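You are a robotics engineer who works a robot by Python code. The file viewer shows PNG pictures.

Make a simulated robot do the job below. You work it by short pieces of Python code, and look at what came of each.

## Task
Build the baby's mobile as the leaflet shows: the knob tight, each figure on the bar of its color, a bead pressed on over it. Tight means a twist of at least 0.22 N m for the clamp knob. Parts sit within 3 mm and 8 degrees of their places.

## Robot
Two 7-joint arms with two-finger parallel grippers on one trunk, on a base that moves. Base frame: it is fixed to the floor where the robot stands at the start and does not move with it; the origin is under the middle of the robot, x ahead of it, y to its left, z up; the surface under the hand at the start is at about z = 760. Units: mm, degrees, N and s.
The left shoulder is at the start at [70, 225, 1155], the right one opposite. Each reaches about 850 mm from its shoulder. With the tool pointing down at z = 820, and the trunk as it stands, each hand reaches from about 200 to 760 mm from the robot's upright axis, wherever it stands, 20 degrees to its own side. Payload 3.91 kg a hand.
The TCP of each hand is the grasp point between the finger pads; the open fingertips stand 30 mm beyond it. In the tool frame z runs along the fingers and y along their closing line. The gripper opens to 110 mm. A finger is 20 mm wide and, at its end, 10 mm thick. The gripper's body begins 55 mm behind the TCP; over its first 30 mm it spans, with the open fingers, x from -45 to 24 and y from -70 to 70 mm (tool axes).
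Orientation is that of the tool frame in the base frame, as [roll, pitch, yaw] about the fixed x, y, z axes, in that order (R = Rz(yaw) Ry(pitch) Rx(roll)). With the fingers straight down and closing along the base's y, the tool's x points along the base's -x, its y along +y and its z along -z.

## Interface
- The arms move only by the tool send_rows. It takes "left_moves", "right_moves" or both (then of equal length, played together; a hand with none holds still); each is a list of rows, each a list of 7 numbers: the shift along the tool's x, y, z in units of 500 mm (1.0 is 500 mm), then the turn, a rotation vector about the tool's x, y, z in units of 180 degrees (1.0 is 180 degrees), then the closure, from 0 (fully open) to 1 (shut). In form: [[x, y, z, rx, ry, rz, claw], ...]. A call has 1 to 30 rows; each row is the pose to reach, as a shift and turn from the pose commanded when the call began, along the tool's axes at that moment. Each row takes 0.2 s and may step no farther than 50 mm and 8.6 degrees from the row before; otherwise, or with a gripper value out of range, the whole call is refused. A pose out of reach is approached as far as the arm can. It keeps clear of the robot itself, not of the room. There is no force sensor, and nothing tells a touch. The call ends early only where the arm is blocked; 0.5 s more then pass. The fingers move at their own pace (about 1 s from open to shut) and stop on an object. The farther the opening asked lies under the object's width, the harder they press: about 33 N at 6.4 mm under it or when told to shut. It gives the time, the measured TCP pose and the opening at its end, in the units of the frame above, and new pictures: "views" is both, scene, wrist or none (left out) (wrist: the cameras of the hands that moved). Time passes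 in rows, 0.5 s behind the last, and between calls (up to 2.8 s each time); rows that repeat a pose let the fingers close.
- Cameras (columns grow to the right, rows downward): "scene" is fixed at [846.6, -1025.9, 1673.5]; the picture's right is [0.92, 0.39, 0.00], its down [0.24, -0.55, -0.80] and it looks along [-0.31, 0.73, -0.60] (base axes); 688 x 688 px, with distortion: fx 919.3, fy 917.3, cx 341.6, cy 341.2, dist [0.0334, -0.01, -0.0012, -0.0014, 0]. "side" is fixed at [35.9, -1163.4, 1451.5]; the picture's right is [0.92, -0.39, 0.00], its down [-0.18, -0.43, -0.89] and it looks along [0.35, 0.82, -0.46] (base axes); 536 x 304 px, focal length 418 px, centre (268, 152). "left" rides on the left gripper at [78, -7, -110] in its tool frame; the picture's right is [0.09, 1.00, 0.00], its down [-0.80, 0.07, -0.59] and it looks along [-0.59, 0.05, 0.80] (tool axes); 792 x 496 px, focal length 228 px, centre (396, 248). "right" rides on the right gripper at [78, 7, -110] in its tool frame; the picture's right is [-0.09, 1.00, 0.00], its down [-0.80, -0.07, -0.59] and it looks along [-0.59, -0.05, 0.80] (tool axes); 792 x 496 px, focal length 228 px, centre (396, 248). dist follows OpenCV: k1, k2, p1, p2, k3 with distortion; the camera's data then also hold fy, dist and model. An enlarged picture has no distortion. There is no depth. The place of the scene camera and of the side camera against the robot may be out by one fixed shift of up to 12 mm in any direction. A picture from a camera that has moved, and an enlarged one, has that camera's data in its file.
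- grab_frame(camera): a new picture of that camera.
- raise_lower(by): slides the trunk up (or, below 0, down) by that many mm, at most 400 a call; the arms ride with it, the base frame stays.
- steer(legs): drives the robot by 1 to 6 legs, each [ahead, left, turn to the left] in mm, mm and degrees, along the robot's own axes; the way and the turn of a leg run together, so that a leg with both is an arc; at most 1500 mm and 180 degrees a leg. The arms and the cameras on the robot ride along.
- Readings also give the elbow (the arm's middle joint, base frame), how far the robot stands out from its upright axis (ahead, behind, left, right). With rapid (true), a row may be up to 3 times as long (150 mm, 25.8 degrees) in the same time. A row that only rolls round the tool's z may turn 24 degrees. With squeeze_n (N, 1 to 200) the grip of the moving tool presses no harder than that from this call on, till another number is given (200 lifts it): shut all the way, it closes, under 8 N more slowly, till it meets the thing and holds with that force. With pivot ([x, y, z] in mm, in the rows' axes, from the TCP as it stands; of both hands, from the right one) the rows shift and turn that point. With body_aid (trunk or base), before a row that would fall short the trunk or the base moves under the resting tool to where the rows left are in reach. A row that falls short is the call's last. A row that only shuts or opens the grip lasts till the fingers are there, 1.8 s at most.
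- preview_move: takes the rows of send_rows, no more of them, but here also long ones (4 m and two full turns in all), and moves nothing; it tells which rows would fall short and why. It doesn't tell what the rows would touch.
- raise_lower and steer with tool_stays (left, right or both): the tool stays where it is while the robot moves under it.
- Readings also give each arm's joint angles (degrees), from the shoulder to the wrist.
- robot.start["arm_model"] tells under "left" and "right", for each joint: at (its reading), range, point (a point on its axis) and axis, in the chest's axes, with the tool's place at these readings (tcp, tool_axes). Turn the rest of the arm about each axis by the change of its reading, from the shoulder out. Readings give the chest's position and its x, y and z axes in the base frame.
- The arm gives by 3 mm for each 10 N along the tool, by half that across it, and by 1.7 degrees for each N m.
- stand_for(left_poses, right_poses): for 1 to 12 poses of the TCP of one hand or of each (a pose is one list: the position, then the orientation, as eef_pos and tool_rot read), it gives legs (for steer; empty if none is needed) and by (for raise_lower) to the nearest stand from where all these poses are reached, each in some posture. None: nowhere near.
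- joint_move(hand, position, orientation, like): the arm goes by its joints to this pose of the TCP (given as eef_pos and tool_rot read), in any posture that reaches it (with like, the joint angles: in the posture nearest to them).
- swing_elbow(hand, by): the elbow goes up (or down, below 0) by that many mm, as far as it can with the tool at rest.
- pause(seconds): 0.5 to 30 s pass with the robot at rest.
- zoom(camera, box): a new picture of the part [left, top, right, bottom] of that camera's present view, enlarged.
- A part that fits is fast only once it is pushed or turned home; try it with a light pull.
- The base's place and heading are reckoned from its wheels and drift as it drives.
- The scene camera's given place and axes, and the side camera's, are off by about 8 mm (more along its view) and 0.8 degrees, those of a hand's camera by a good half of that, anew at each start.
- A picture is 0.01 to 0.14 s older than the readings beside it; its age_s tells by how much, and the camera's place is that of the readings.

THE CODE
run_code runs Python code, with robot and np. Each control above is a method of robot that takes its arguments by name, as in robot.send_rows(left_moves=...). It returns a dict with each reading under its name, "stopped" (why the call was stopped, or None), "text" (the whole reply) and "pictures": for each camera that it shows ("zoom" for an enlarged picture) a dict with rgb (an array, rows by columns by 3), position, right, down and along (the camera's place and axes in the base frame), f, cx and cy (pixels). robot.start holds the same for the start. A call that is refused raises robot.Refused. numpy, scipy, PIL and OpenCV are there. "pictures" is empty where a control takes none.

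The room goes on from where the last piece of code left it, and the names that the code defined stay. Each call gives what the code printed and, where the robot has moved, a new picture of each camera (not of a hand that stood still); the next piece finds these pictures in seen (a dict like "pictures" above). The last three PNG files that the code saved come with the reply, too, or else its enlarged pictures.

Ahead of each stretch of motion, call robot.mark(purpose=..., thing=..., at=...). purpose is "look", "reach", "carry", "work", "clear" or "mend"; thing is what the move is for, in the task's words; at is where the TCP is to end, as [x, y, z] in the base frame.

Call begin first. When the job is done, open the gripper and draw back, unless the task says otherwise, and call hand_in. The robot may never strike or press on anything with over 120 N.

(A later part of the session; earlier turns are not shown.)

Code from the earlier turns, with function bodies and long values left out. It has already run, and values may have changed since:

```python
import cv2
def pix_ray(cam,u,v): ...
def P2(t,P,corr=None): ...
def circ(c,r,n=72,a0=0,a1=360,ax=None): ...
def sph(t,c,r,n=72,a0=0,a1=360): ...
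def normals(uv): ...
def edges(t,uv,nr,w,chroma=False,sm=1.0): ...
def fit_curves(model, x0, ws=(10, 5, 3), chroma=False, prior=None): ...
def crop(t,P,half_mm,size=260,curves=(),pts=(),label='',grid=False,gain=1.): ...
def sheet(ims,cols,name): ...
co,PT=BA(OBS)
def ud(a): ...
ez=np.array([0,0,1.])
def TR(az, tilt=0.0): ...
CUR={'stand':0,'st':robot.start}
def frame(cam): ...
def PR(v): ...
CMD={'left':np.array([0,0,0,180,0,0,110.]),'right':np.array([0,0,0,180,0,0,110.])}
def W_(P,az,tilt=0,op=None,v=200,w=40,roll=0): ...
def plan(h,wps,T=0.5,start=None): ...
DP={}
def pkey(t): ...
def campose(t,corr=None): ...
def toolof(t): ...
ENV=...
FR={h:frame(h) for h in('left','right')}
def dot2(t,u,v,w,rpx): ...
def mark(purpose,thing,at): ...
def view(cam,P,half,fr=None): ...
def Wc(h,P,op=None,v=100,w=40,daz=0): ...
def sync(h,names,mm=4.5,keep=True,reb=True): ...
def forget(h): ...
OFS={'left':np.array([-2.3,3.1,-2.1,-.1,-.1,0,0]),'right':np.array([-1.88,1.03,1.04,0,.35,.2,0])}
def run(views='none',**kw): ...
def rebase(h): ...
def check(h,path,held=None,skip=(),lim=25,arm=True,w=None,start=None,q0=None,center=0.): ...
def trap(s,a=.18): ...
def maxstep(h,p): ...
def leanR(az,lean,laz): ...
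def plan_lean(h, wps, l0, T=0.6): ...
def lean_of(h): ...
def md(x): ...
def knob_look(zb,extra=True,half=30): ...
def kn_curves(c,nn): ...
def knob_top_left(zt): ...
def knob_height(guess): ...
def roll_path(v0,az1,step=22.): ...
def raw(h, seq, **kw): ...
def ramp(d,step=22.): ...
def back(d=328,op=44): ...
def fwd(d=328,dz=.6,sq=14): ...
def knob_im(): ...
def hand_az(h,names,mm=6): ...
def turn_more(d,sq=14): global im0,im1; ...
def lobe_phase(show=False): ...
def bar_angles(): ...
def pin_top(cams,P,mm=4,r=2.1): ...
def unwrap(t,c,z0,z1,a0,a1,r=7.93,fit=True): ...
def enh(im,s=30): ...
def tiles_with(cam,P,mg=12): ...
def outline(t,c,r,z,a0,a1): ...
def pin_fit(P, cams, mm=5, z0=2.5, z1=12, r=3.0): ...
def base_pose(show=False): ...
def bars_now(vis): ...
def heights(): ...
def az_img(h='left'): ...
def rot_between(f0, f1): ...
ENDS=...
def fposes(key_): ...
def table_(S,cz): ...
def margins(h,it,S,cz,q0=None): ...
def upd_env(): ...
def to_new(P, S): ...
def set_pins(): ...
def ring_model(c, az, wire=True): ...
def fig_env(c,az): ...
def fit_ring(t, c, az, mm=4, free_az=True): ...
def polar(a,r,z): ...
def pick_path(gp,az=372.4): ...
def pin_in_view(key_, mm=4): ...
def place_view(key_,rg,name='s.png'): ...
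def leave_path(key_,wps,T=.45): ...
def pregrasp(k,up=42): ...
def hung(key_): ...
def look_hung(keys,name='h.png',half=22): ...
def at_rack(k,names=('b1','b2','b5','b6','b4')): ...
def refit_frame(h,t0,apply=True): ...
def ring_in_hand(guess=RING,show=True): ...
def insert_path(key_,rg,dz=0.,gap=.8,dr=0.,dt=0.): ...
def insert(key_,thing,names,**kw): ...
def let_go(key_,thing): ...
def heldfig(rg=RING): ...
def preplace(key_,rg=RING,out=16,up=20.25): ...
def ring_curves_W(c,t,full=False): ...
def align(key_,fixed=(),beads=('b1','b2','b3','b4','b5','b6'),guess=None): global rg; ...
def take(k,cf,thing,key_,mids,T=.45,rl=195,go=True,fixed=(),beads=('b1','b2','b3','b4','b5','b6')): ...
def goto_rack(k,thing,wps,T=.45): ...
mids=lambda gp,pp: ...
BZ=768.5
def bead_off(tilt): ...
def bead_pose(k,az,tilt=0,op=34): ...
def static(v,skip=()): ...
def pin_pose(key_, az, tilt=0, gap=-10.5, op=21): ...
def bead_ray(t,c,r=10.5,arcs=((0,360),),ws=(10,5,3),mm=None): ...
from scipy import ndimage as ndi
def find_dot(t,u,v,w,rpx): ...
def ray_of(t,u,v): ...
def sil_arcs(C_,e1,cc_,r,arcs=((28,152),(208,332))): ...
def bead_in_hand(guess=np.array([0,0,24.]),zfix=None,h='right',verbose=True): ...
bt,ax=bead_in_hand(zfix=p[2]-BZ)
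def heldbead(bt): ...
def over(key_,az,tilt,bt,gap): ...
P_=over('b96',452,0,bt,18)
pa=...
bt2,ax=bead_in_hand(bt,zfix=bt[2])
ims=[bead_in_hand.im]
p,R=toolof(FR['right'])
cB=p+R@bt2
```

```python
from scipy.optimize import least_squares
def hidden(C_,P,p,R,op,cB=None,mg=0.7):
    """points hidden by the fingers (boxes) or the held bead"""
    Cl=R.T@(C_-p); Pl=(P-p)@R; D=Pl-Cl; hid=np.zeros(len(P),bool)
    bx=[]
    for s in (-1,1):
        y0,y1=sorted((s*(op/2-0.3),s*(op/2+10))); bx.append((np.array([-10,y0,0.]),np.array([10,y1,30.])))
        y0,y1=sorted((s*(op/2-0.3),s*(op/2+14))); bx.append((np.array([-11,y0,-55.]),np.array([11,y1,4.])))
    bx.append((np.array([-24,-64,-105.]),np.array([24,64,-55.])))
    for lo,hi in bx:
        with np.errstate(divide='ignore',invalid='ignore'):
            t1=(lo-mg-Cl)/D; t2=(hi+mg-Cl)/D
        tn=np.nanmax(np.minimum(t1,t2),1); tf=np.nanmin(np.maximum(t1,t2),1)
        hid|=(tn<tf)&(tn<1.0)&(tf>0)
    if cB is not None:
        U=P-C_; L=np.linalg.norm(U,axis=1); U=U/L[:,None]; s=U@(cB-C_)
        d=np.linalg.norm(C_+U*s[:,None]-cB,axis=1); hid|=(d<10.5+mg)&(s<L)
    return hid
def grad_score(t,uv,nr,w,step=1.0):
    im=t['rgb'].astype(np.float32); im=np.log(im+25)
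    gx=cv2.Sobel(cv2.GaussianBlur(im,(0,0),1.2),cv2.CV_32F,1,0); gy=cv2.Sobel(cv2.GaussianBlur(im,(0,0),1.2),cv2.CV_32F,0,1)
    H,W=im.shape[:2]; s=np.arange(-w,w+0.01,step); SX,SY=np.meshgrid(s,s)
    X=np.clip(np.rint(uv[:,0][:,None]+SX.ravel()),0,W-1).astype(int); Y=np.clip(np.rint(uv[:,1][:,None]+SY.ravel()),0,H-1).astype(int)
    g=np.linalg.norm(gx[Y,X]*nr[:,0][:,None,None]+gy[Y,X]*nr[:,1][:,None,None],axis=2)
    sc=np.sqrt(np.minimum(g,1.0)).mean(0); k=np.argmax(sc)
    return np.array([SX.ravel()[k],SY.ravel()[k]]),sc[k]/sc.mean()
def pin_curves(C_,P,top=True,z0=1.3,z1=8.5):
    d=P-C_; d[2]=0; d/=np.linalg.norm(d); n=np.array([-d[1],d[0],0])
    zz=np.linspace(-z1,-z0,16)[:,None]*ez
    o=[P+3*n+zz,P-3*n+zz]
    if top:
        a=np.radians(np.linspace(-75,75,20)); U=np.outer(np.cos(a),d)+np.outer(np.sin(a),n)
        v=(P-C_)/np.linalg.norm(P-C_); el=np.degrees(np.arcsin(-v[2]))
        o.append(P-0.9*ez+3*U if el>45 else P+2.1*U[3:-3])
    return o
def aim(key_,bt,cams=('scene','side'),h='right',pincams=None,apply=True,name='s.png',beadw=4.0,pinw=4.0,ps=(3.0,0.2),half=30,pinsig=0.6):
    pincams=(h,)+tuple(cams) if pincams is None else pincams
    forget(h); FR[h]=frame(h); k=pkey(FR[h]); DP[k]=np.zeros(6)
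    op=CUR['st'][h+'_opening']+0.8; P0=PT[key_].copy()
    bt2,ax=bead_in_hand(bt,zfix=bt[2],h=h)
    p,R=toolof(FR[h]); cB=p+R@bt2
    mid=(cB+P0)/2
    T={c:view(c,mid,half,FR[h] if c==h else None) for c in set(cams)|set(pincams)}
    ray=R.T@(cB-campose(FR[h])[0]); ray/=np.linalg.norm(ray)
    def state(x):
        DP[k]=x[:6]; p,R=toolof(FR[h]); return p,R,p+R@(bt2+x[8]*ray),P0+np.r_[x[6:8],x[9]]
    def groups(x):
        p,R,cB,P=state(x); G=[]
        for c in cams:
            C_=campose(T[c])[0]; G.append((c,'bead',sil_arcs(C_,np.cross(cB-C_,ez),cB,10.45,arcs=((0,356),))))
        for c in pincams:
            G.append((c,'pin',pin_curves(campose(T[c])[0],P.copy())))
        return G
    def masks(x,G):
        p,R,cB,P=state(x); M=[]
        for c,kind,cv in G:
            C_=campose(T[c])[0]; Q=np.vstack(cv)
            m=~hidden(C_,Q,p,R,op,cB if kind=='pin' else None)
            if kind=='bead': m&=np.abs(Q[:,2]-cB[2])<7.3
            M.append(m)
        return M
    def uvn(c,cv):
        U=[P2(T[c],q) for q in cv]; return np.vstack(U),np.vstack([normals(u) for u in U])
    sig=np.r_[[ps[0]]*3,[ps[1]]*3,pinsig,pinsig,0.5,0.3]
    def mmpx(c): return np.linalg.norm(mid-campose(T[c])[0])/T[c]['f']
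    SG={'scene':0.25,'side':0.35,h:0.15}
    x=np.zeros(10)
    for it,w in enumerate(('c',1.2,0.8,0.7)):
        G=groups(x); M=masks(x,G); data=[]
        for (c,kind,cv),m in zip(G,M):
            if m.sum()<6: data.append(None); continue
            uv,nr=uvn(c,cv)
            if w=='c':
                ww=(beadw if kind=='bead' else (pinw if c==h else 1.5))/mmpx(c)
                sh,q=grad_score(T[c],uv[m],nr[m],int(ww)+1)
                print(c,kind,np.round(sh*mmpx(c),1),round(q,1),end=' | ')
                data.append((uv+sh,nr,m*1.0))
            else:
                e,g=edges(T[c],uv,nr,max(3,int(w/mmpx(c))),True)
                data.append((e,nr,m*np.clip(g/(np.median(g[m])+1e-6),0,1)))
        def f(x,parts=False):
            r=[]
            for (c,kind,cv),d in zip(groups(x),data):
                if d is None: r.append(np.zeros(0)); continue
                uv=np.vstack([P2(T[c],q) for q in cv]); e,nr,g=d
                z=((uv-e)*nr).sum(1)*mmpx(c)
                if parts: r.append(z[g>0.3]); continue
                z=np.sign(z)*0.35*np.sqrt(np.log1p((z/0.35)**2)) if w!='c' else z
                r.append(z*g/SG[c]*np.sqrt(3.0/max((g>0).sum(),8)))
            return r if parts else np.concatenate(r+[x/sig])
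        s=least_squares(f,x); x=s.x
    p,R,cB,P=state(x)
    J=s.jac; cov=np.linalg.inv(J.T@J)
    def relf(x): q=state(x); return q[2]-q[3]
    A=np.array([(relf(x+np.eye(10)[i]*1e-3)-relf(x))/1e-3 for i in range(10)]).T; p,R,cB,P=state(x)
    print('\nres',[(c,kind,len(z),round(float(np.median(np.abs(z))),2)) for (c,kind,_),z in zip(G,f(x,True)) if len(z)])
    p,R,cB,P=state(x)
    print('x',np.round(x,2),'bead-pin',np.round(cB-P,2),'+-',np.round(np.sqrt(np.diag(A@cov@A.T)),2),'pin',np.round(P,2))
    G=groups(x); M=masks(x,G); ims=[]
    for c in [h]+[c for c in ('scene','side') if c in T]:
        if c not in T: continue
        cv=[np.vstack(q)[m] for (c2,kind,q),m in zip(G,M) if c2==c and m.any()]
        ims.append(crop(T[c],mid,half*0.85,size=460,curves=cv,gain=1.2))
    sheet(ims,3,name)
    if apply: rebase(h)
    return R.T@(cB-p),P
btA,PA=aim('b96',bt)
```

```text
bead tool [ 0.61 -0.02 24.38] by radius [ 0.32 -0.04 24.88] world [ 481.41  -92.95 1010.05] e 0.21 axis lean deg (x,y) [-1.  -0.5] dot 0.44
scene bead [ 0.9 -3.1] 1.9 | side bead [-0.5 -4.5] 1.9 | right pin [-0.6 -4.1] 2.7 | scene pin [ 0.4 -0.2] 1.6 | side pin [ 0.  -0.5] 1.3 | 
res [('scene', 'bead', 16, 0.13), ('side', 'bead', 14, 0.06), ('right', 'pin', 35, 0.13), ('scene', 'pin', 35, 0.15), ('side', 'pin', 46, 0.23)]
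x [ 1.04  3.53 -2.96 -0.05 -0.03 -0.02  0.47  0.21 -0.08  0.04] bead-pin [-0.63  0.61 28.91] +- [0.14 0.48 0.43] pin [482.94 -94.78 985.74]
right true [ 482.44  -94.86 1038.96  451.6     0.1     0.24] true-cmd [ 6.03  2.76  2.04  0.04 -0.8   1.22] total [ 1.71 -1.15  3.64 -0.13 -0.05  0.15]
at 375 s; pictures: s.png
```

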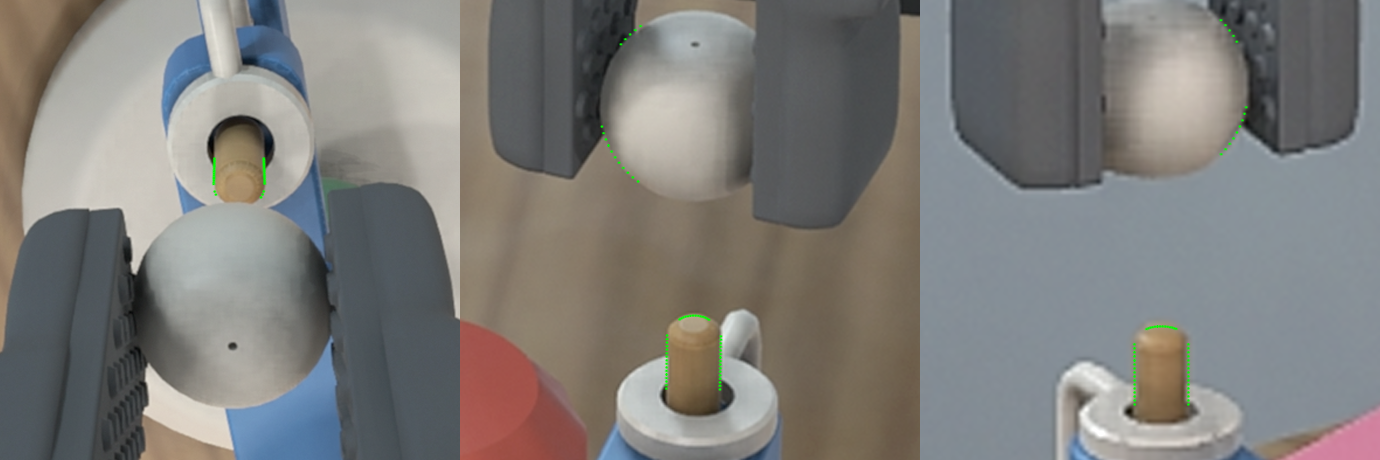

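```python
def pin_curves(C_,P,top=True,z0=1.3,z1=8.5):
    d=P-C_; d[2]=0; d/=np.linalg.norm(d); n=np.array([-d[1],d[0],0])
    zz=np.linspace(-z1,-z0,16)[:,None]*ez
    o=[P+3*n+zz,P-3*n+zz]
    if top:
        a=np.radians(np.linspace(-75,75,20)); U=np.outer(np.cos(a),d)+np.outer(np.sin(a),n)
        v=(P-C_)/np.linalg.norm(P-C_); el=np.degrees(np.arcsin(-v[2]))
        o.append(P-0.9*ez+3*U if el>45 else P+2.1*U[3:-3])
        if el>30:
            a=np.radians(np.linspace(95,265,20)); o.append(P+2.1*(np.outer(np.cos(a),d)+np.outer(np.sin(a),n)))
    return o
def aim(key_,bt,cams=('scene','side'),h='right',pincams=None,apply=True,name='s.png',beadw=4.0,pinw=4.0,ps=(3.0,0.2),half=30,pinsig=0.6,dots=('scene',),x0=None):
    pincams=(h,)+tuple(cams) if pincams is None else pincams
    forget(h); FR[h]=frame(h); k=pkey(FR[h]); DP[k]=np.zeros(6)
    op=CUR['st'][h+'_opening']+0.8; P0=PT[key_].copy()
    bt2,ax=bead_in_hand(bt,zfix=bt[2],h=h)
    x=np.zeros(10)
    # start from the commanded (true-tracked) position
    p,R=toolof(FR[h]); pc=PR(CMD[h])[0] if x0 is None else x0
    A=[]
    for i in range(3):
        DP[k]=np.eye(6)[i]; A.append(toolof(FR[h])[0]-p)
    x[:3]=np.linalg.solve(np.array(A).T,pc-p); xs=x.copy(); xs[:3]*=0.5
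    DP[k]=x[:6].copy(); p,R=toolof(FR[h]); cB=p+R@bt2
    mid=(cB+P0)/2
    T={c:view(c,mid,half,FR[h] if c==h else None) for c in set(cams)|set(pincams)}
    ray=R.T@(cB-campose(FR[h])[0]); ray/=np.linalg.norm(ray)
    def state(x):
        DP[k]=x[:6].copy(); p,R=toolof(FR[h]); return p,R,p+R@(bt2+x[8]*ray),P0+np.r_[x[6:8],x[9]]
    def groups(x):
        p,R,cB,P=state(x); G=[]
        for c in cams:
            C_=campose(T[c])[0]; G.append((c,'bead',sil_arcs(C_,np.cross(cB-C_,ez),cB,10.45,arcs=((0,356),))))
        for c in pincams:
            G.append((c,'pin',pin_curves(campose(T[c])[0],P.copy())))
        return G
    def masks(x,G):
        p,R,cB,P=state(x); M=[]
        for c,kind,cv in G:
            C_=campose(T[c])[0]; Q=np.vstack(cv)
            m=~hidden(C_,Q,p,R,op,cB if kind=='pin' else None,mg=0.35)
            if kind=='bead': m&=np.abs(Q[:,2]-cB[2])<8.2
            M.append(m)
        return M
    def uvn(c,cv):
        U=[P2(T[c],q) for q in cv]; return np.vstack(U),np.vstack([normals(u) for u in U])
    sig=np.r_[[ps[0]]*3,[ps[1]]*3,pinsig,pinsig,0.5,0.3]
    def mmpx(c): return np.linalg.norm(mid-campose(T[c])[0])/T[c]['f']
    SG={'scene':0.25,'side':0.35,h:0.15}
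    for it,w in enumerate(('c',1.2,0.8,0.6)):
        G=groups(x); M=masks(x,G); data=[]; dd=[]
        for (c,kind,cv),m in zip(G,M):
            if m.sum()<6: data.append(None); continue
            uv,nr=uvn(c,cv)
            if w=='c':
                ww=(beadw if kind=='bead' else (pinw if c==h else 1.5))/mmpx(c)
                sh,q=grad_score(T[c],uv[m],nr[m],int(ww)+1)
                print(c,kind,np.round(sh*mmpx(c),1),round(q,1),end=' | ')
                data.append((uv+sh,nr,m*1.0))
            else:
                e,g=edges(T[c],uv,nr,max(3,int(w/mmpx(c))),True)
                data.append((e,nr,m*np.clip(g/(np.median(g[m])+1e-6),0,1)))
        p,R,cB,P=state(x)
        if w!='c':
            for c in dots:
                D=(cB+ax*7.8)[None]
                if c in T and not hidden(campose(T[c])[0],D,p,R,op,mg=1.0)[0]:
                    u,v=P2(T[c],D)[0]; u1,v1,sc=find_dot(T[c],u,v,1.8/mmpx(c),max(0.45/mmpx(c),1.2))
                    if sc>0.03: dd.append((c,np.array([u1,v1]),sc))
        def f(x,parts=False):
            r=[]
            for (c,kind,cv),d in zip(groups(x),data):
                if d is None: r.append(np.zeros(0)); continue
                uv=np.vstack([P2(T[c],q) for q in cv]); e,nr,g=d
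                z=((uv-e)*nr).sum(1)*mmpx(c)
                if parts: r.append(z[g>0.3]); continue
                z=np.sign(z)*0.35*np.sqrt(np.log1p((z/0.35)**2)) if w!='c' else z
                r.append(z*g/SG[c]*np.sqrt(3.0/max((g>0).sum(),8)))
            cB=state(x)[2]
            for c,uv,sc in dd: r.append((P2(T[c],cB+ax*7.8)[0]-uv)*mmpx(c)/(1 if parts else 0.25))
            return r if parts else np.concatenate(r+[(x-xs)/sig])
        s=least_squares(f,x); x=s.x
    J=s.jac; cov=np.linalg.inv(J.T@J)
    def relf(x): q=state(x); return q[2]-q[3]
    A=np.array([(relf(x+np.eye(10)[i]*1e-3)-relf(x))/1e-3 for i in range(10)]).T
    parts=f(x,True)
    print('\nres',[(c,kind,len(z),round(float(np.median(np.abs(z))),2)) for (c,kind,_),z in zip(G,parts) if len(z)],'dots',[(d[0],round(d[2],2),np.round(z,2)) for d,z in zip(dd,parts[len(G):])])
    p,R,cB,P=state(x)
    print('x',np.round(x,2),'bead-pin',np.round(cB-P,2),'+-',np.round(np.sqrt(np.diag(A@cov@A.T)),2),'pin',np.round(P,2))
    G=groups(x); M=masks(x,G); ims=[]
    for c in [h]+[c for c in ('scene','side') if c in T]:
        if c not in T: continue
        cv=[np.vstack(q)[m] for (c2,kind,q),m in zip(G,M) if c2==c and m.any()]
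        ims.append(crop(T[c],mid,half*0.85,size=460,curves=cv+[(cB+ax*7.8)[None]],gain=1.2))
    sheet(ims,3,name)
    if apply: rebase(h)
    return R.T@(cB-p),P
btA,PA=aim('b96',bt,dots=('scene','side'))
```

```text
bead tool [ 0.61 -0.02 24.38] by radius [ 0.32 -0.04 24.88] world [ 481.41  -92.95 1010.05] e 0.21 axis lean deg (x,y) [-1.  -0.5] dot 0.44
code194:27: RuntimeWarning: invalid value encountered in scalar divide
  return np.array([SX.ravel()[k],SY.ravel()[k]]),sc[k]/sc.mean()
scene bead [-4.2 -4.2] nan | side bead [-4.2 -4.2] nan | right pin [ 4.9 -4.9] 1.9 | scene pin [-1.5 -1.5] nan | side pin [-1.8 -1.8] nan | Traceback (most recent call last):
  File "code195", line 99, in <module>
    btA,PA=aim('b96',bt,dots=('scene','side'))
           ~~~^^^^^^^^^^^^^^^^^^^^^^^^^^^^^^^^
  File "code195", line 69, in aim
    u,v=P2(T[c],D)[0]; u1,v1,sc=find_dot(T[c],u,v,1.8/mmpx(c),max(0.45/mmpx(c),1.2))
                                ~~~~~~~~^^^^^^^^^^^^^^^^^^^^^^^^^^^^^^^^^^^^^^^^^^^^
  File "code192", line 8, in find_dot
    sub=D[y0:y1+1,x0:x1+1]; j,i=np.unravel_index(np.argmax(sub),sub.shape); j+=y0; i+=x0
                                                 ~~~~~~~~~^^^^^
ValueError: attempt to get argmax of an empty sequence
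at 375 s; pictures: 1478_zoom.png, 1479_zoom.png, 1480_zoom.png
```

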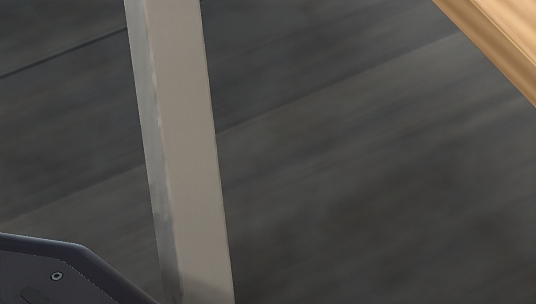

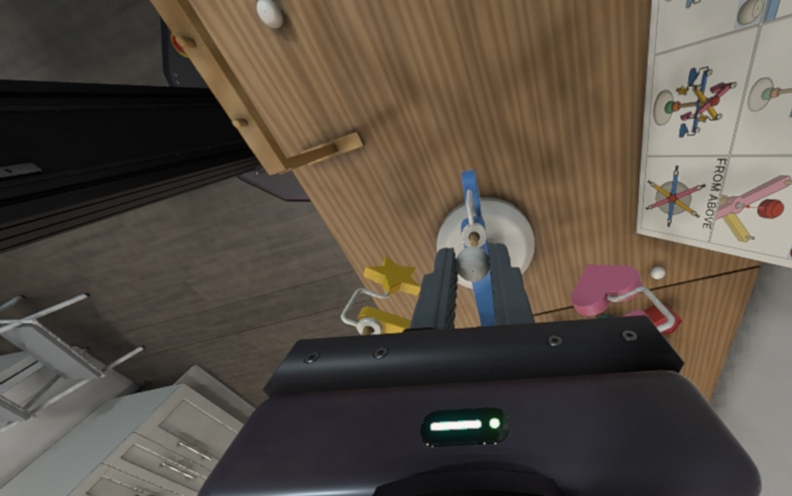

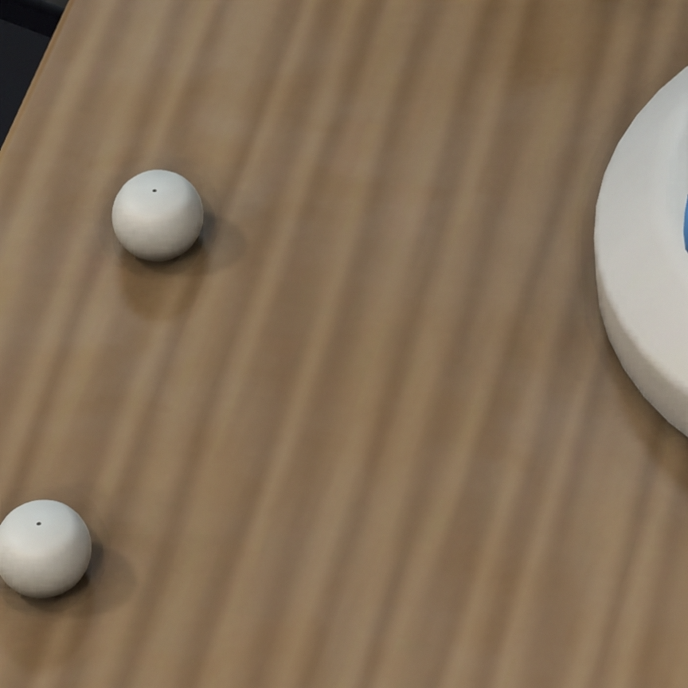

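```python
print(PR(CMD['right']), CMD['right'], OFS['right'])
_aim=aim
def aim(key_,bt,**kw):
    kw.setdefault('x0',CMD[kw.get('h','right')][:3].copy())
    return _aim(key_,bt,**kw)
btA,PA=aim('b96',bt,dots=('scene','side'))
```

```text
[[-0.02794536  0.99960057 -0.00421481]
 [ 0.99960781  0.02795272  0.0016975 ]
 [ 0.00181464 -0.00416572 -0.99998968]] [ 482.44260595  -94.86038211 1038.95948956  451.60136232    0.10397109    0.23867938    0.        ] [ 1.70586078 -1.14886112  3.63588568 -0.13176661 -0.05235132  0.1543446   0.        ]
bead tool [ 0.61 -0.02 24.38] by radius [ 0.33 -0.04 24.88] world [ 481.41  -92.95 1010.05] e 0.21 axis lean deg (x,y) [-1.  -0.5] dot 0.45
scene bead [ 0.4 -0.2] 1.7 | side bead [-1. -2.] 1.4 | right pin [ 0.5 -4. ] 2.1 | scene pin [ 0.4 -0.7] 1.6 | side pin [ 0.  -0.5] 1.3 | 
res [('scene', 'bead', 28, 0.16), ('side', 'bead', 23, 0.15), ('right', 'pin', 48, 0.14), ('scene', 'pin', 66, 0.18), ('side', 'pin', 46, 0.15)] dots [('scene', np.float64(0.23), array([-0.06, -0.07])), ('side', np.float64(0.11), array([0.18, 0.27]))]
x [ 0.99  3.85 -3.17 -0.03 -0.02 -0.02  0.42  0.32 -0.06  0.11] bead-pin [-0.63  0.41 29.15] +- [0.15 0.31 0.28] pin [482.9  -94.68 985.81]
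right true [ 482.39  -94.95 1039.29  451.6     0.12    0.23] true-cmd [-0.05 -0.09  0.33 -0.    0.02 -0.01] total [ 1.66 -1.24  3.96 -0.13 -0.03  0.15]
at 375 s; pictures: s.png
```

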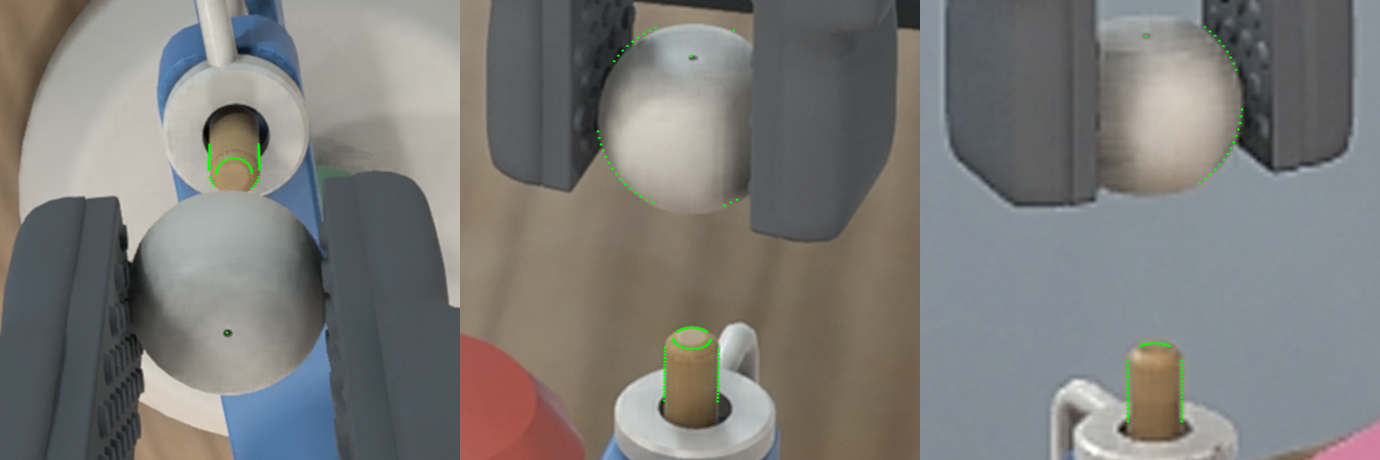

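```python
def to_gap(P,btA,gap,az=None,tilt=None,v=50,T=0.3,extra=np.zeros(3),h='right'):
    c=CMD[h]; az=c[3] if az is None else az; tilt=c[4] if tilt is None else tilt
    tgt=P+np.array([0,0,gap+8.2])-TR(az,tilt)@btA+extra
    return plan(h,[W_(tgt,az,tilt,0,v=v)],T=T)
pa=to_gap(PA,btA,1.5,tilt=0)
print(len(pa),pa[-1])
run(right=pa)
btA,PA=aim('b96',btA,dots=('scene','side'),pincams=('scene','side'),beadw=2.0)
```

```text
4 [ 482.92908359  -95.31228164 1019.83852578  451.59854853    0.            0.            0.        ]
right t 376.0 meas [ 482.01  -96.91 1016.29  451.58    0.3     0.1 ] err [-0.92 -1.6  -3.54 -0.02  0.3   0.1 ] op 19.4 q [94.5, 59.8, -123.2, 101.5, -60.3, -3.3, -115.2] cz 1422.0
bead tool [ 0.62  0.   24.32] by radius [ 0.46 -0.01 24.62] world [482.68 -94.79 993.45] e 0.22 axis lean deg (x,y) [-1.2 -0.5] dot 0.45
scene bead [-0.9  2.2] 1.5 | side bead [0.5 2. ] 1.2 | scene pin [0.4 1.5] 1.7 | side pin [-0.5  1.5] 1.4 | 
res [('scene', 'bead', 28, 0.37), ('side', 'bead', 23, 0.19), ('scene', 'pin', 14, 0.15), ('side', 'pin', 22, 0.34)] dots [('scene', np.float64(0.21), array([-0.13, -0.4 ])), ('side', np.float64(0.04), array([0.36, 0.65]))]
x [-0.21  2.12  0.52 -0.02 -0.   -0.    0.38  0.19  0.03 -0.  ] bead-pin [-0.51 -2.05  8.58] +- [0.25 0.54 0.39] pin [482.86 -94.81 985.7 ]
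right true [ 482.41  -97.56 1018.63  451.7     0.23    0.11] true-cmd [-0.52 -2.25 -1.21  0.11  0.23  0.11] total [ 1.14 -3.49  2.75 -0.03  0.2   0.26]
at 376 s; pictures: scene, right, side, s.png
```

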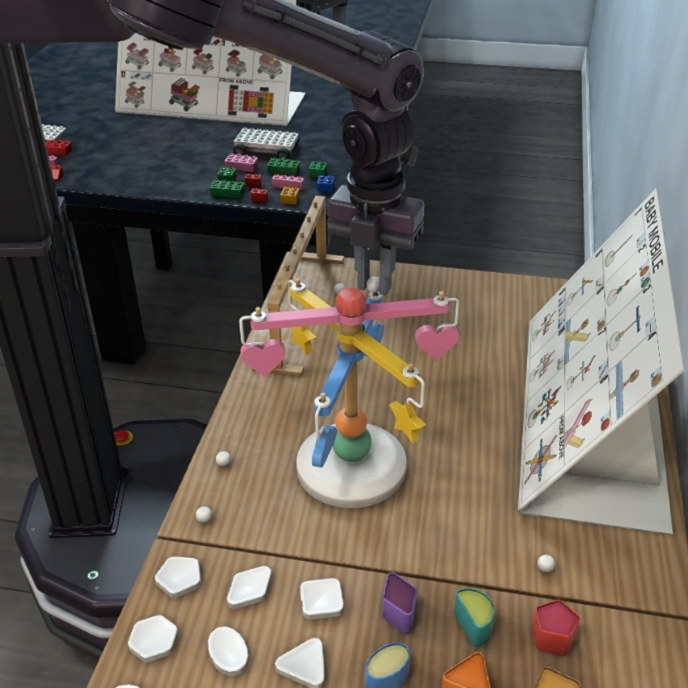

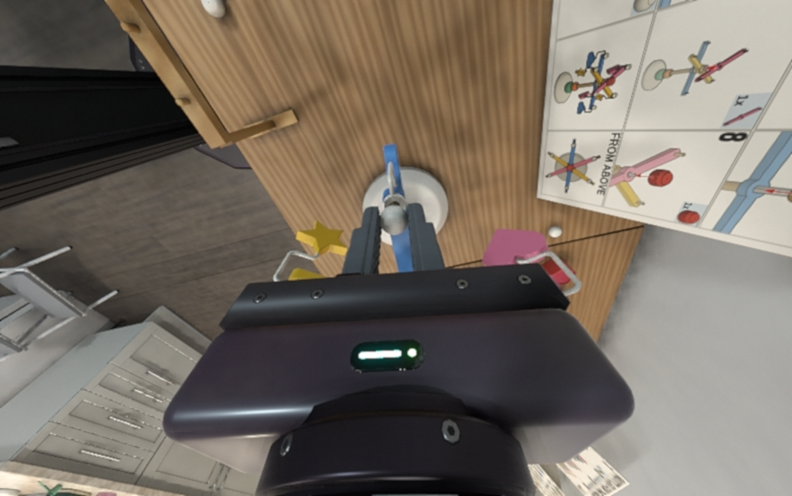

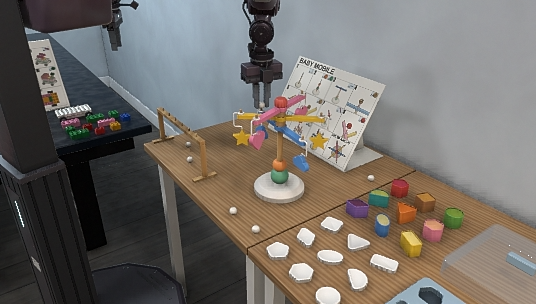

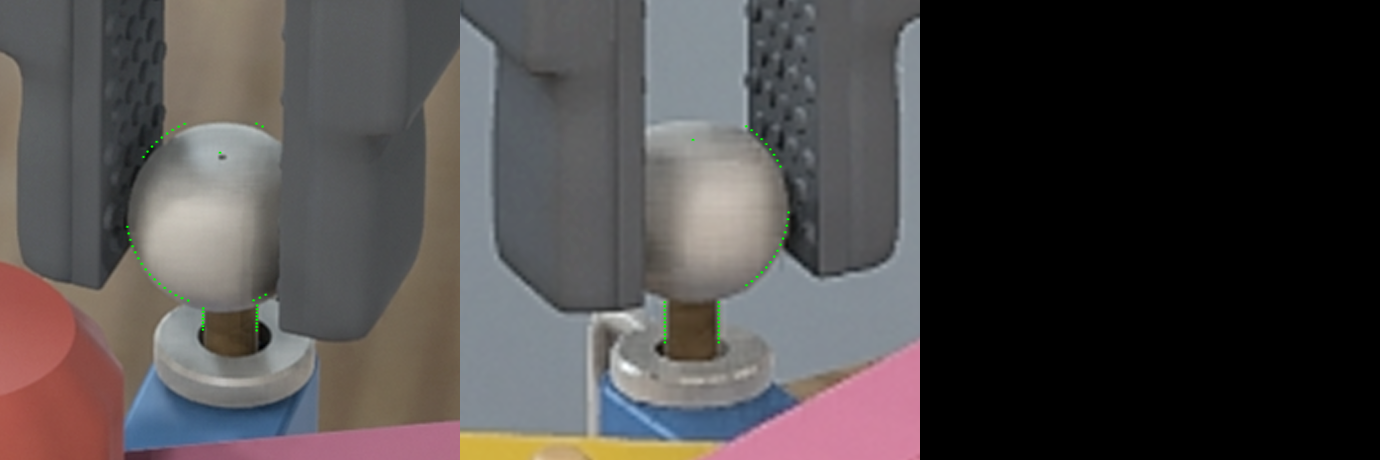

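```python
RO_=9.05
def aim(key_,bt,cams=('scene','side'),h='right',pincams=None,ringcams=None,apply=True,name='s.png',beadw=3.0,pinw=4.0,ps=(3.0,0.2),half=30,pinsig=0.6,dots=('scene','side'),nit=3):
    pincams=(h,)+tuple(cams) if pincams is None else pincams
    ringcams=(h,)+tuple(cams) if ringcams is None else ringcams
    forget(h); FR[h]=frame(h); k=pkey(FR[h]); DP[k]=np.zeros(6)
    op=CUR['st'][h+'_opening']+0.8; P0=PT[key_].copy()
    bt2,ax=bead_in_hand(bt,zfix=bt[2],h=h)
    x=np.zeros(12)
    p,R=toolof(FR[h]); pc=CMD[h][:3].copy(); A=[]
    for i in range(3):
        DP[k]=np.eye(6)[i]; A.append(toolof(FR[h])[0]-p)
    x[:3]=np.linalg.solve(np.array(A).T,pc-p); xs=x.copy(); xs[:3]*=0.7
    e0=RE.get(key_); rs=0.7 if e0 is None else 0.12
    if e0 is not None: x[10:12]=e0; xs[10:12]=e0
    DP[k]=x[:6].copy(); p,R=toolof(FR[h]); cB=p+R@bt2
    mid=(cB+P0)/2-4*ez
    T={c:view(c,mid,half,FR[h] if c==h else None) for c in set(cams)|set(pincams)|set(ringcams)}
    ray=R.T@(cB-campose(FR[h])[0]); ray/=np.linalg.norm(ray)
    def state(x):
        DP[k]=x[:6].copy(); p,R=toolof(FR[h]); return p,R,p+R@(bt2+x[8]*ray),P0+np.r_[x[6:8],x[9]]
    def ringc(C_,c):
        d=c-C_; el=np.degrees(np.arcsin(-d[2]/np.linalg.norm(d))); a=np.degrees(np.arctan2(d[1],d[0]))
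        # far half: top edge; near half: bottom edge (rim 3.5 thick, rounded edges)
        return [circ(c-0.45*ez,RO_-0.08,30,a-80,a+80),circ(c-3.05*ez,RO_-0.08,30,a+100,a+260)]
    def groups(x):
        p,R,cB,P=state(x); G=[]
        for c in cams:
            C_=campose(T[c])[0]; G.append((c,'bead',sil_arcs(C_,np.cross(cB-C_,ez),cB,10.45,arcs=((0,356),))))
        for c in pincams: G.append((c,'pin',pin_curves(campose(T[c])[0],P.copy())))
        for c in ringcams: G.append((c,'ring',ringc(campose(T[c])[0],P-10.5*ez+np.r_[x[10:12],0])))
        return G
    def masks(x,G):
        p,R,cB,P=state(x); M=[]
        for c,kind,cv in G:
            C_=campose(T[c])[0]; Q=np.vstack(cv)
            m=~hidden(C_,Q,p,R,op,cB if kind!='bead' else None,mg=0.35)
            if kind=='bead': m&=np.abs(Q[:,2]-cB[2])<8.2
            if kind=='ring':
                U=Q[:,:2]-P[:2]; U/=np.linalg.norm(U,axis=1)[:,None]; m&=U@ud(ENDS[key_][0])[:2]<0.93
                d=(P-C_)[:2]; d/=np.linalg.norm(d); m&=~((U@d>0)&(np.abs(U@np.array([-d[1],d[0]]))<0.42))
            M.append(m)
        return M
    def uvn(c,cv):
        U=[P2(T[c],q) for q in cv]; return np.vstack(U),np.vstack([normals(u) for u in U])
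    sig=np.r_[[ps[0]]*3,[ps[1]]*3,pinsig,pinsig,0.5,0.3,rs,rs]
    def mmpx(c): return np.linalg.norm(mid-campose(T[c])[0])/T[c]['f']
    SG={'scene':0.25,'side':0.35,h:0.15}
    for it,w in enumerate(['c',1.3]+[0.9]*nit+[0.6]):
        G=groups(x); M=masks(x,G); data=[]; dd=[]
        for (c,kind,cv),m in zip(G,M):
            if m.sum()<6 or (w=='c' and kind=='pin' and (c!=h or h in ringcams)): data.append(None); continue
            uv,nr=uvn(c,cv)
            if w=='c':
                ww=(beadw if kind=='bead' else (pinw if c==h else 1.2))/mmpx(c)
                sh,q=grad_score(T[c],uv[m],nr[m],int(ww)+1)
                print(c,kind,np.round(sh*mmpx(c),1),round(q,1),end=' | ')
                data.append((uv+sh,nr,m*1.0))
            else:
                e,g=edges(T[c],uv,nr,max(3,int(w/mmpx(c))),True)
                data.append((e,nr,m*np.clip(g/(np.median(g[m])+1e-6),0,1)))
        p,R,cB,P=state(x)
        if w!='c':
            for c in dots:
                D=(cB+ax*7.8)[None]
                if c in T and not hidden(campose(T[c])[0],D,p,R,op,mg=1.0)[0]:
                    u,v=P2(T[c],D)[0]; u1,v1,sc=find_dot(T[c],u,v,1.8/mmpx(c),max(0.45/mmpx(c),1.2))
                    if sc>0.06 and np.hypot(u1-u,v1-v)<2/mmpx(c): dd.append((c,np.array([u1,v1]),sc))
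        def f(x,parts=False):
            r=[]
            for (c,kind,cv),d in zip(groups(x),data):
                if d is None: r.append(np.zeros(0)); continue
                uv=np.vstack([P2(T[c],q) for q in cv]); e,nr,g=d
                z=((uv-e)*nr).sum(1)*mmpx(c)
                if parts: r.append(z[g>0.3]); continue
                z=np.sign(z)*0.35*np.sqrt(np.log1p((z/0.35)**2)) if w!='c' else z
                r.append(z*g/SG[c]*np.sqrt((3.0 if kind!='ring' else 2.0)/max((g>0).sum(),8)))
            cB=state(x)[2]
            for c,uv,sc in dd: r.append((P2(T[c],cB+ax*7.8)[0]-uv)*mmpx(c)/(1 if parts else SG[c]*0.8))
            return r if parts else np.concatenate(r+[(x-xs)/sig])
        s=least_squares(f,x); x=s.x
    J=s.jac; cov=np.linalg.inv(J.T@J)
    def relf(x): q=state(x); return q[2]-q[3]
    A=np.array([(relf(x+np.eye(12)[i]*1e-3)-relf(x))/1e-3 for i in range(12)]).T
    parts=f(x,True)
    print('\nres',[(c,kind,len(z),round(float(np.median(np.abs(z))),2)) for (c,kind,_),z in zip(G,parts) if len(z)],'dots',[(d[0],round(d[2],2),np.round(z,2)) for d,z in zip(dd,parts[len(G):])])
    p,R,cB,P=state(x)
    print('x',np.round(x,2),'bead-pin',np.round(cB-P,2),'+-',np.round(np.sqrt(np.diag(A@cov@A.T)),2),'pin',np.round(P,2))
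    G=groups(x); M=masks(x,G); ims=[]
    for c in [h]+[c for c in ('scene','side') if c in T]:
        if c not in T: continue
        cv=[np.vstack(q)[m] for (c2,kind,q),m in zip(G,M) if c2==c and m.any()]
        ims.append(crop(T[c],mid,half*0.85,size=460,curves=cv+[(cB+ax*7.8)[None]],gain=1.2))
    sheet(ims,3,name); aim.ring=x[10:12].copy(); aim.rel=cB-P
    if apply: rebase(h)
    return R.T@(cB-p),P
RE={}
btA,PA=aim('b96',btA,pincams=('scene','side'),beadw=1.5,pinw=2.5,apply=False)
```

```text
bead tool [ 0.61  0.   24.35] by radius [ 0.46 -0.01 24.62] world [482.68 -94.8  993.42] e 0.22 axis lean deg (x,y) [-1.2 -0.5] dot 0.44
scene bead [0.2 0.4] 1.3 | side bead [0. 0.] 1.2 | right ring [ 0.5 -0.3] 1.8 | scene ring [ 0.7 -0.7] 1.4 | side ring [-1.5 -0.5] 1.2 | 
res [('scene', 'bead', 30, 0.1), ('side', 'bead', 23, 0.22), ('scene', 'pin', 11, 0.19), ('side', 'pin', 19, 0.47), ('right', 'ring', 22, 0.03), ('scene', 'ring', 37, 0.1), ('side', 'ring', 30, 0.19)] dots [('scene', np.float64(0.24), array([-0.04,  0.05]))]
x [-0.09  1.81  0.94 -0.   -0.01 -0.01  0.34  0.35 -0.    0.23  0.33  0.43] bead-pin [-0.36 -2.17  7.79] +- [0.23 0.43 0.25] pin [482.81 -94.64 985.93]
at 376 s; pictures: s.png
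```

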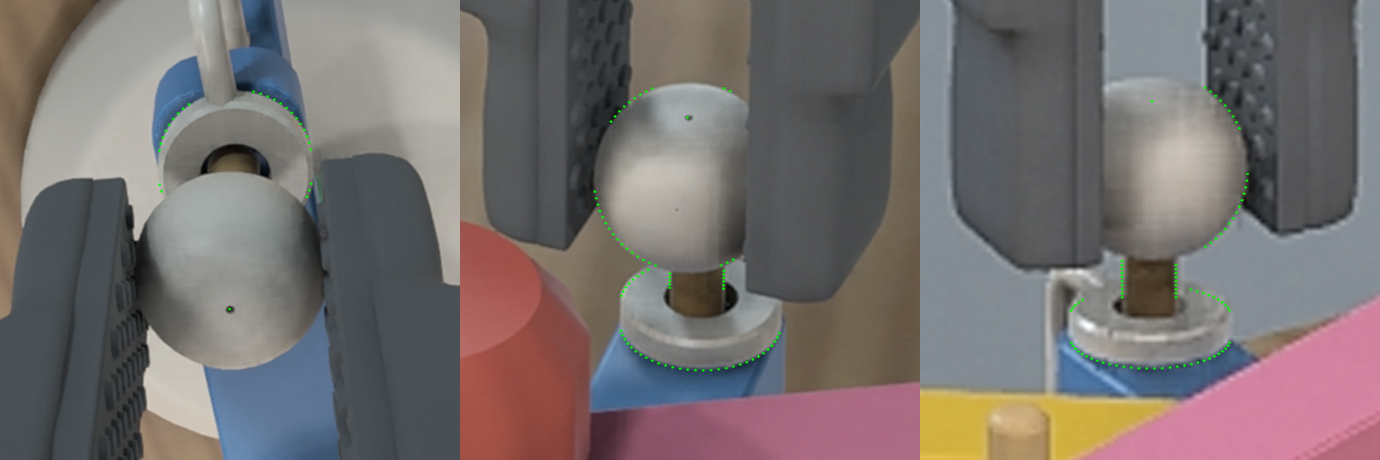

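```python
rebase('right'); RE['b96']=aim.ring
pa=to_gap(PA,btA,0.0,tilt=0,T=0.2)
print(len(pa),pa[-1]-CMD['right'])
run(right=pa)
btA,PA=aim('b96',btA,pincams=('scene','side'),beadw=2.0,pinw=2.5)
```

```text
right true [ 482.52  -97.52 1018.07  451.71    0.25    0.11] true-cmd [ 0.11  0.04 -0.55  0.    0.02  0.  ] total [ 1.25 -3.45  2.2  -0.03  0.22  0.26]
2 [ 0.30799381  2.27240935  0.41447336  0.         -0.2533383  -0.11284082  0.        ]
right t 376.6 meas [ 482.81  -91.52 1016.29  451.58   -0.2     0.  ] err [-0.02  3.73 -2.19 -0.13 -0.2   0.  ] op 19.4 q [94.4, 59.0, -123.1, 101.3, -60.7, -3.6, -114.5] cz 1422.0
bead tool [ 0.6   0.   24.35] by radius [ 0.5  -0.01 24.54] world [483.1  -91.06 992.22] e 0.22 axis lean deg (x,y) [-1.4  0. ] dot 0.44
scene bead [0.  0.9] 1.4 | side bead [0. 1.] 1.2 | right ring [0.4 0. ] 1.8 | scene ring [ 0.2 -0.7] 1.4 | side ring [-0.5 -1. ] 1.2 | 
res [('scene', 'bead', 30, 0.11), ('side', 'bead', 23, 0.14), ('scene', 'pin', 14, 0.21), ('side', 'pin', 20, 0.31), ('right', 'ring', 21, 0.03), ('scene', 'ring', 40, 0.1), ('side', 'ring', 30, 0.15)] dots [('scene', np.float64(0.22), array([-0.04,  0.06]))]
x [-0.06  3.46  1.51 -0.01 -0.01 -0.01  0.34  0.4   0.01  0.17  0.34  0.44] bead-pin [-0.04 -0.15  7.21] +- [0.16 0.21 0.24] pin [482.82 -94.6  985.87]
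right true [ 482.76  -95.22 1017.44  451.63   -0.3    -0.08] true-cmd [-0.07  0.03 -1.04 -0.07 -0.3  -0.08] total [ 1.18 -3.42  1.16 -0.1  -0.08  0.18]
at 377 s; pictures: scene, side, s.png
```

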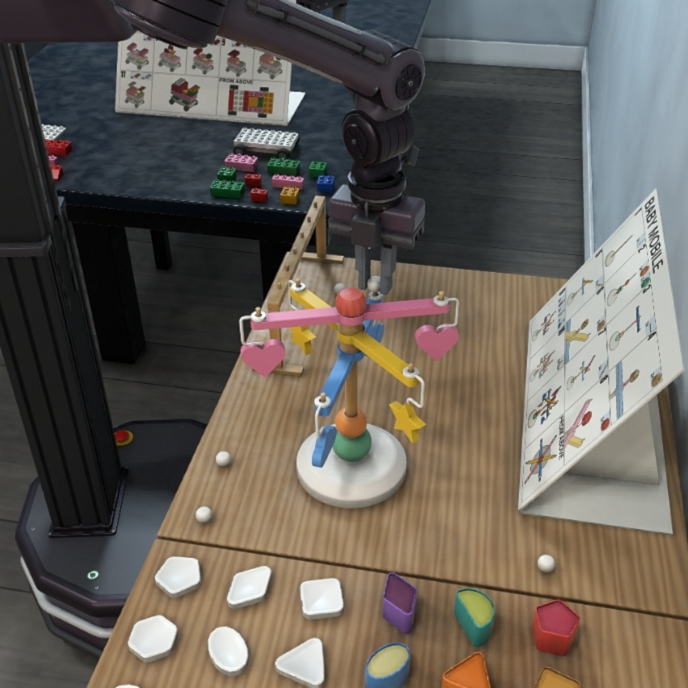

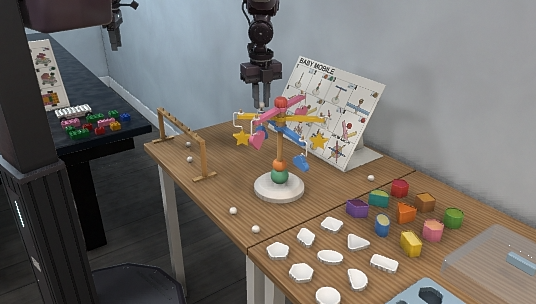

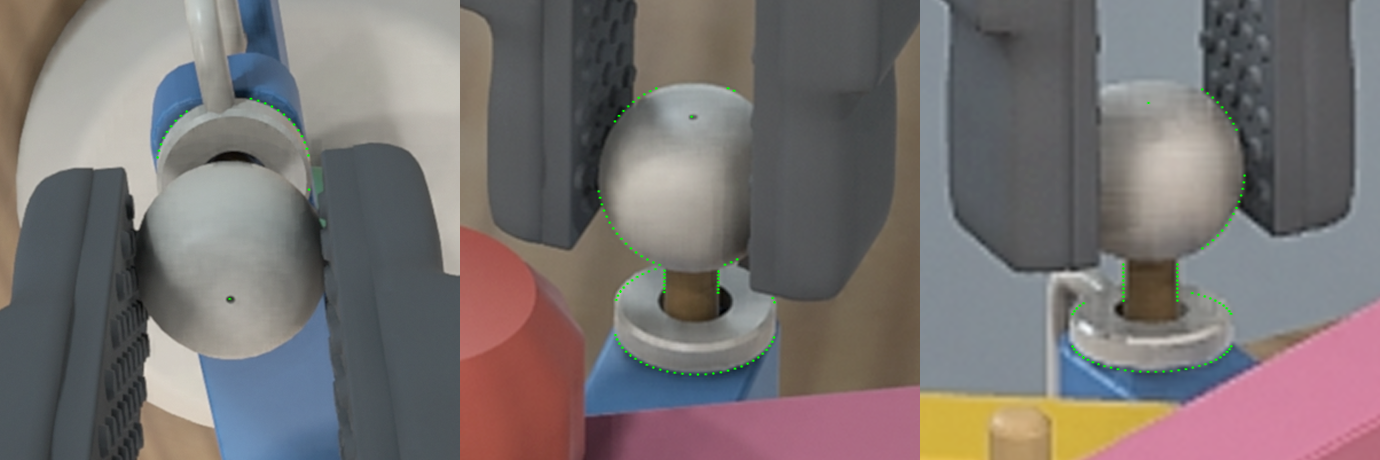

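```python
pa=to_gap(PA,btA,-10.5-4.5,tilt=0,v=20,T=0.2)
print(len(pa),pa[-1]-CMD['right'])
mark('work','bead',pa[-1][:3]+4.5*ez)
run(right=pa)
C_press=CMD['right'].copy()
CMD['right'][2]+=4.5; OFS['right'][2]+=4.5     # expected real pose, for the fit's start only
btB,PB=aim('b96',btA,pincams=(),beadw=4.5,pinw=2.5,apply=False)
CMD['right'][2]-=4.5; OFS['right'][2]-=4.5
```

```text
5 [  0.08012752   0.02971836 -14.01424289   0.           0.29652586   0.08364132   0.        ]
right t 377.9 meas [ 481.81  -92.11 1006.99  451.58    0.3    -0.3 ] err [-1.02  3.08  3.56 -0.05  0.3  -0.3 ] op 19.4 q [92.8, 58.6, -123.3, 100.1, -58.7, -3.9, -115.3] cz 1421.1
bead tool [ 0.54  0.   24.36] by radius [ 0.45 -0.   24.52] world [483.23 -90.92 981.89] e 0.18 axis lean deg (x,y) [-1.3  0.2] dot 0.44
scene bead [0.4 0. ] 1.6 | side bead [0. 1.] 1.3 | right ring [ 0.1 -0.5] 1.6 | scene ring [0.4 0.4] 1.4 | side ring [0.  0.5] 1.2 | 
res [('scene', 'bead', 30, 0.23), ('side', 'bead', 22, 0.19), ('right', 'ring', 18, 0.05), ('scene', 'ring', 24, 0.11), ('side', 'ring', 28, 0.14)] dots [('scene', np.float64(0.24), array([-0.13,  0.  ])), ('side', np.float64(0.11), array([0.33, 0.09]))]
x [-0.05  3.78  0.87 -0.03  0.    0.    0.26  0.25 -0.06 -0.39  0.34  0.44] bead-pin [ 0.23  0.24 -1.8 ] +- [0.2  0.21 0.21] pin [482.74 -94.75 985.31]
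at 378 s; pictures: scene, right, side, s.png
```

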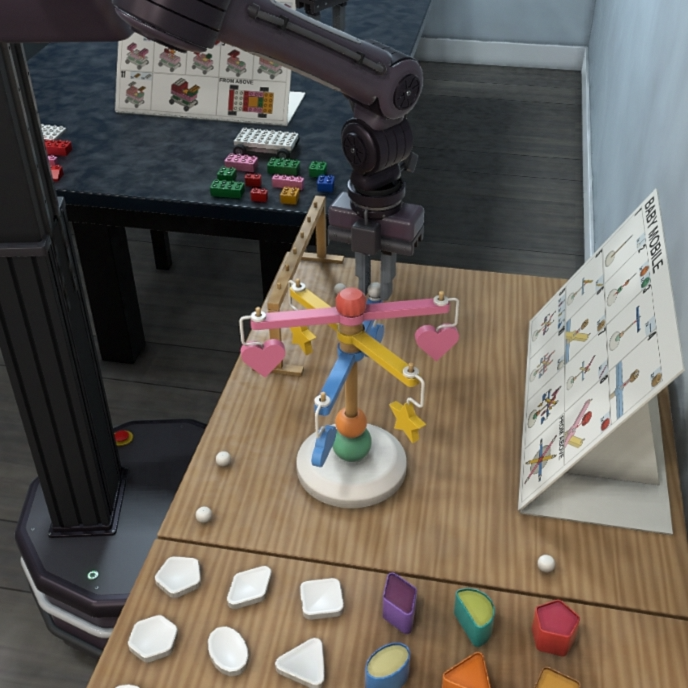

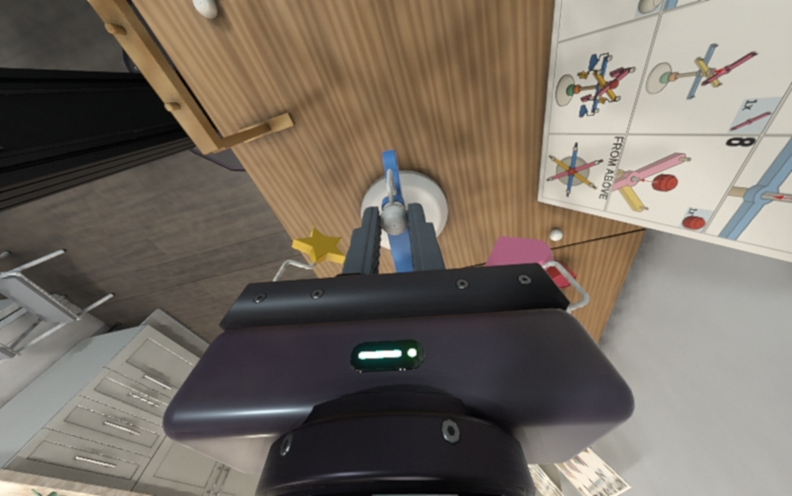

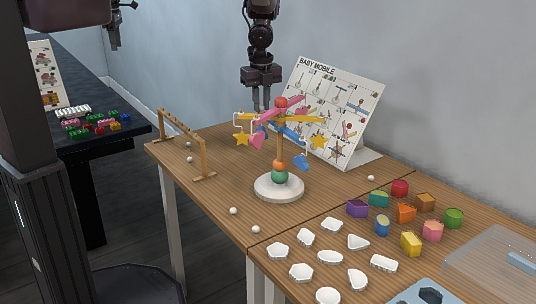

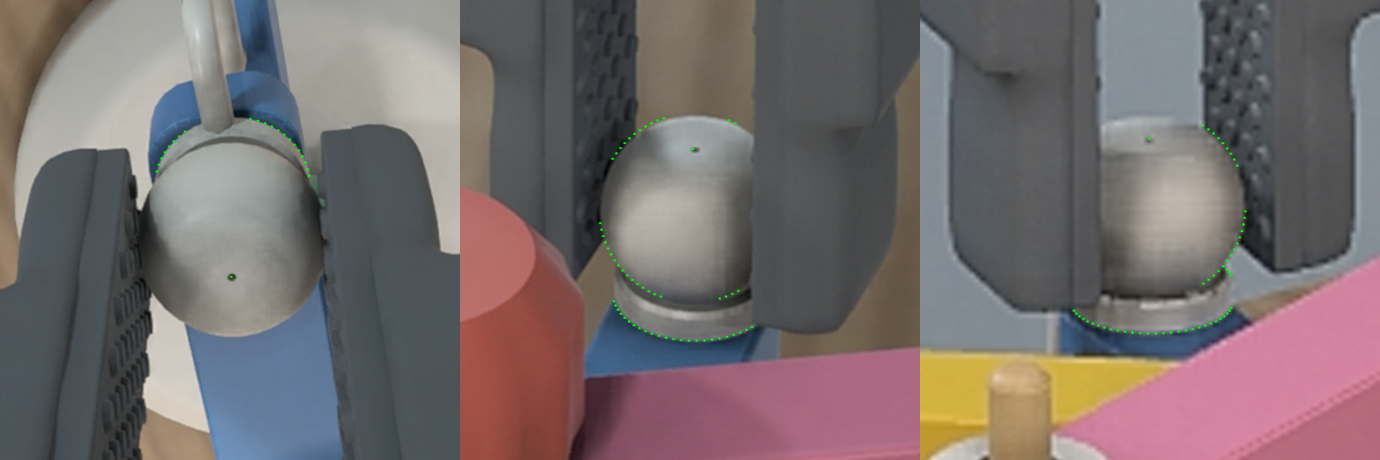

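```python
cen=PT['b96']+np.array([0,0,-6.])
S1={c:view(c,cen,30,FR['right'] if c=='right' else None) for c in ('scene','side','right')}
im1=[crop(S1[c],cen,20,size=440,gain=1.3) for c in ('scene','side','right')]
pa=plan('right',[Wc('right',CMD['right'][:3]-3.2*ez,0,v=15)],T=0.2)
print(len(pa))
run(right=pa)
CMD['right'][2]+=7.5; OFS['right'][2]+=7.5
btB,PB=aim('b96',btA,pincams=(),beadw=4.5,pinw=2.5,apply=False)
CMD['right'][2]-=7.5; OFS['right'][2]-=7.5
S2={c:view(c,cen,30,FR['right'] if c=='right' else None) for c in ('scene','side','right')}
sheet(im1+[crop(S2[c],cen,20,size=440,gain=1.3) for c in ('scene','side','right')],3,'cmp.png')
```

```text
3
right t 378.7 meas [ 483.31  -92.42 1004.99  451.48    0.3    -0.5 ] err [ 0.48  2.78  4.76 -0.15  0.3  -0.5 ] op 19.4 q [92.5, 58.6, -123.3, 100.0, -58.4, -4.2, -115.4] cz 1421.8
bead tool [ 0.4  -0.   24.36] by radius [ 0.4  -0.   24.36] world [482.75 -88.93 980.39] e 0.17 axis lean deg (x,y) [-0.8  0.8] dot 0.46
scene bead [0.9 0.4] 1.6 | side bead [-0.5  1.5] 1.3 | right ring [ 0.1 -0.5] 1.6 | scene ring [0.7 1.1] 1.6 | side ring [0. 1.] 1.3 | 
res [('scene', 'bead', 30, 0.24), ('side', 'bead', 22, 0.24), ('right', 'ring', 18, 0.08), ('scene', 'ring', 23, 0.5), ('side', 'ring', 26, 0.69)] dots [('scene', np.float64(0.25), array([-0.24, -0.04])), ('side', np.float64(0.11), array([0.39, 0.12]))]
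x [ 0.93  5.77  1.37 -0.04 -0.   -0.01  0.5   0.35 -0.09 -0.56  0.35  0.44] bead-pin [ 0.34  0.15 -2.34] +- [0.2  0.22 0.28] pin [482.98 -94.64 985.14]
at 379 s; pictures: scene, side, s.png, cmp.png
```

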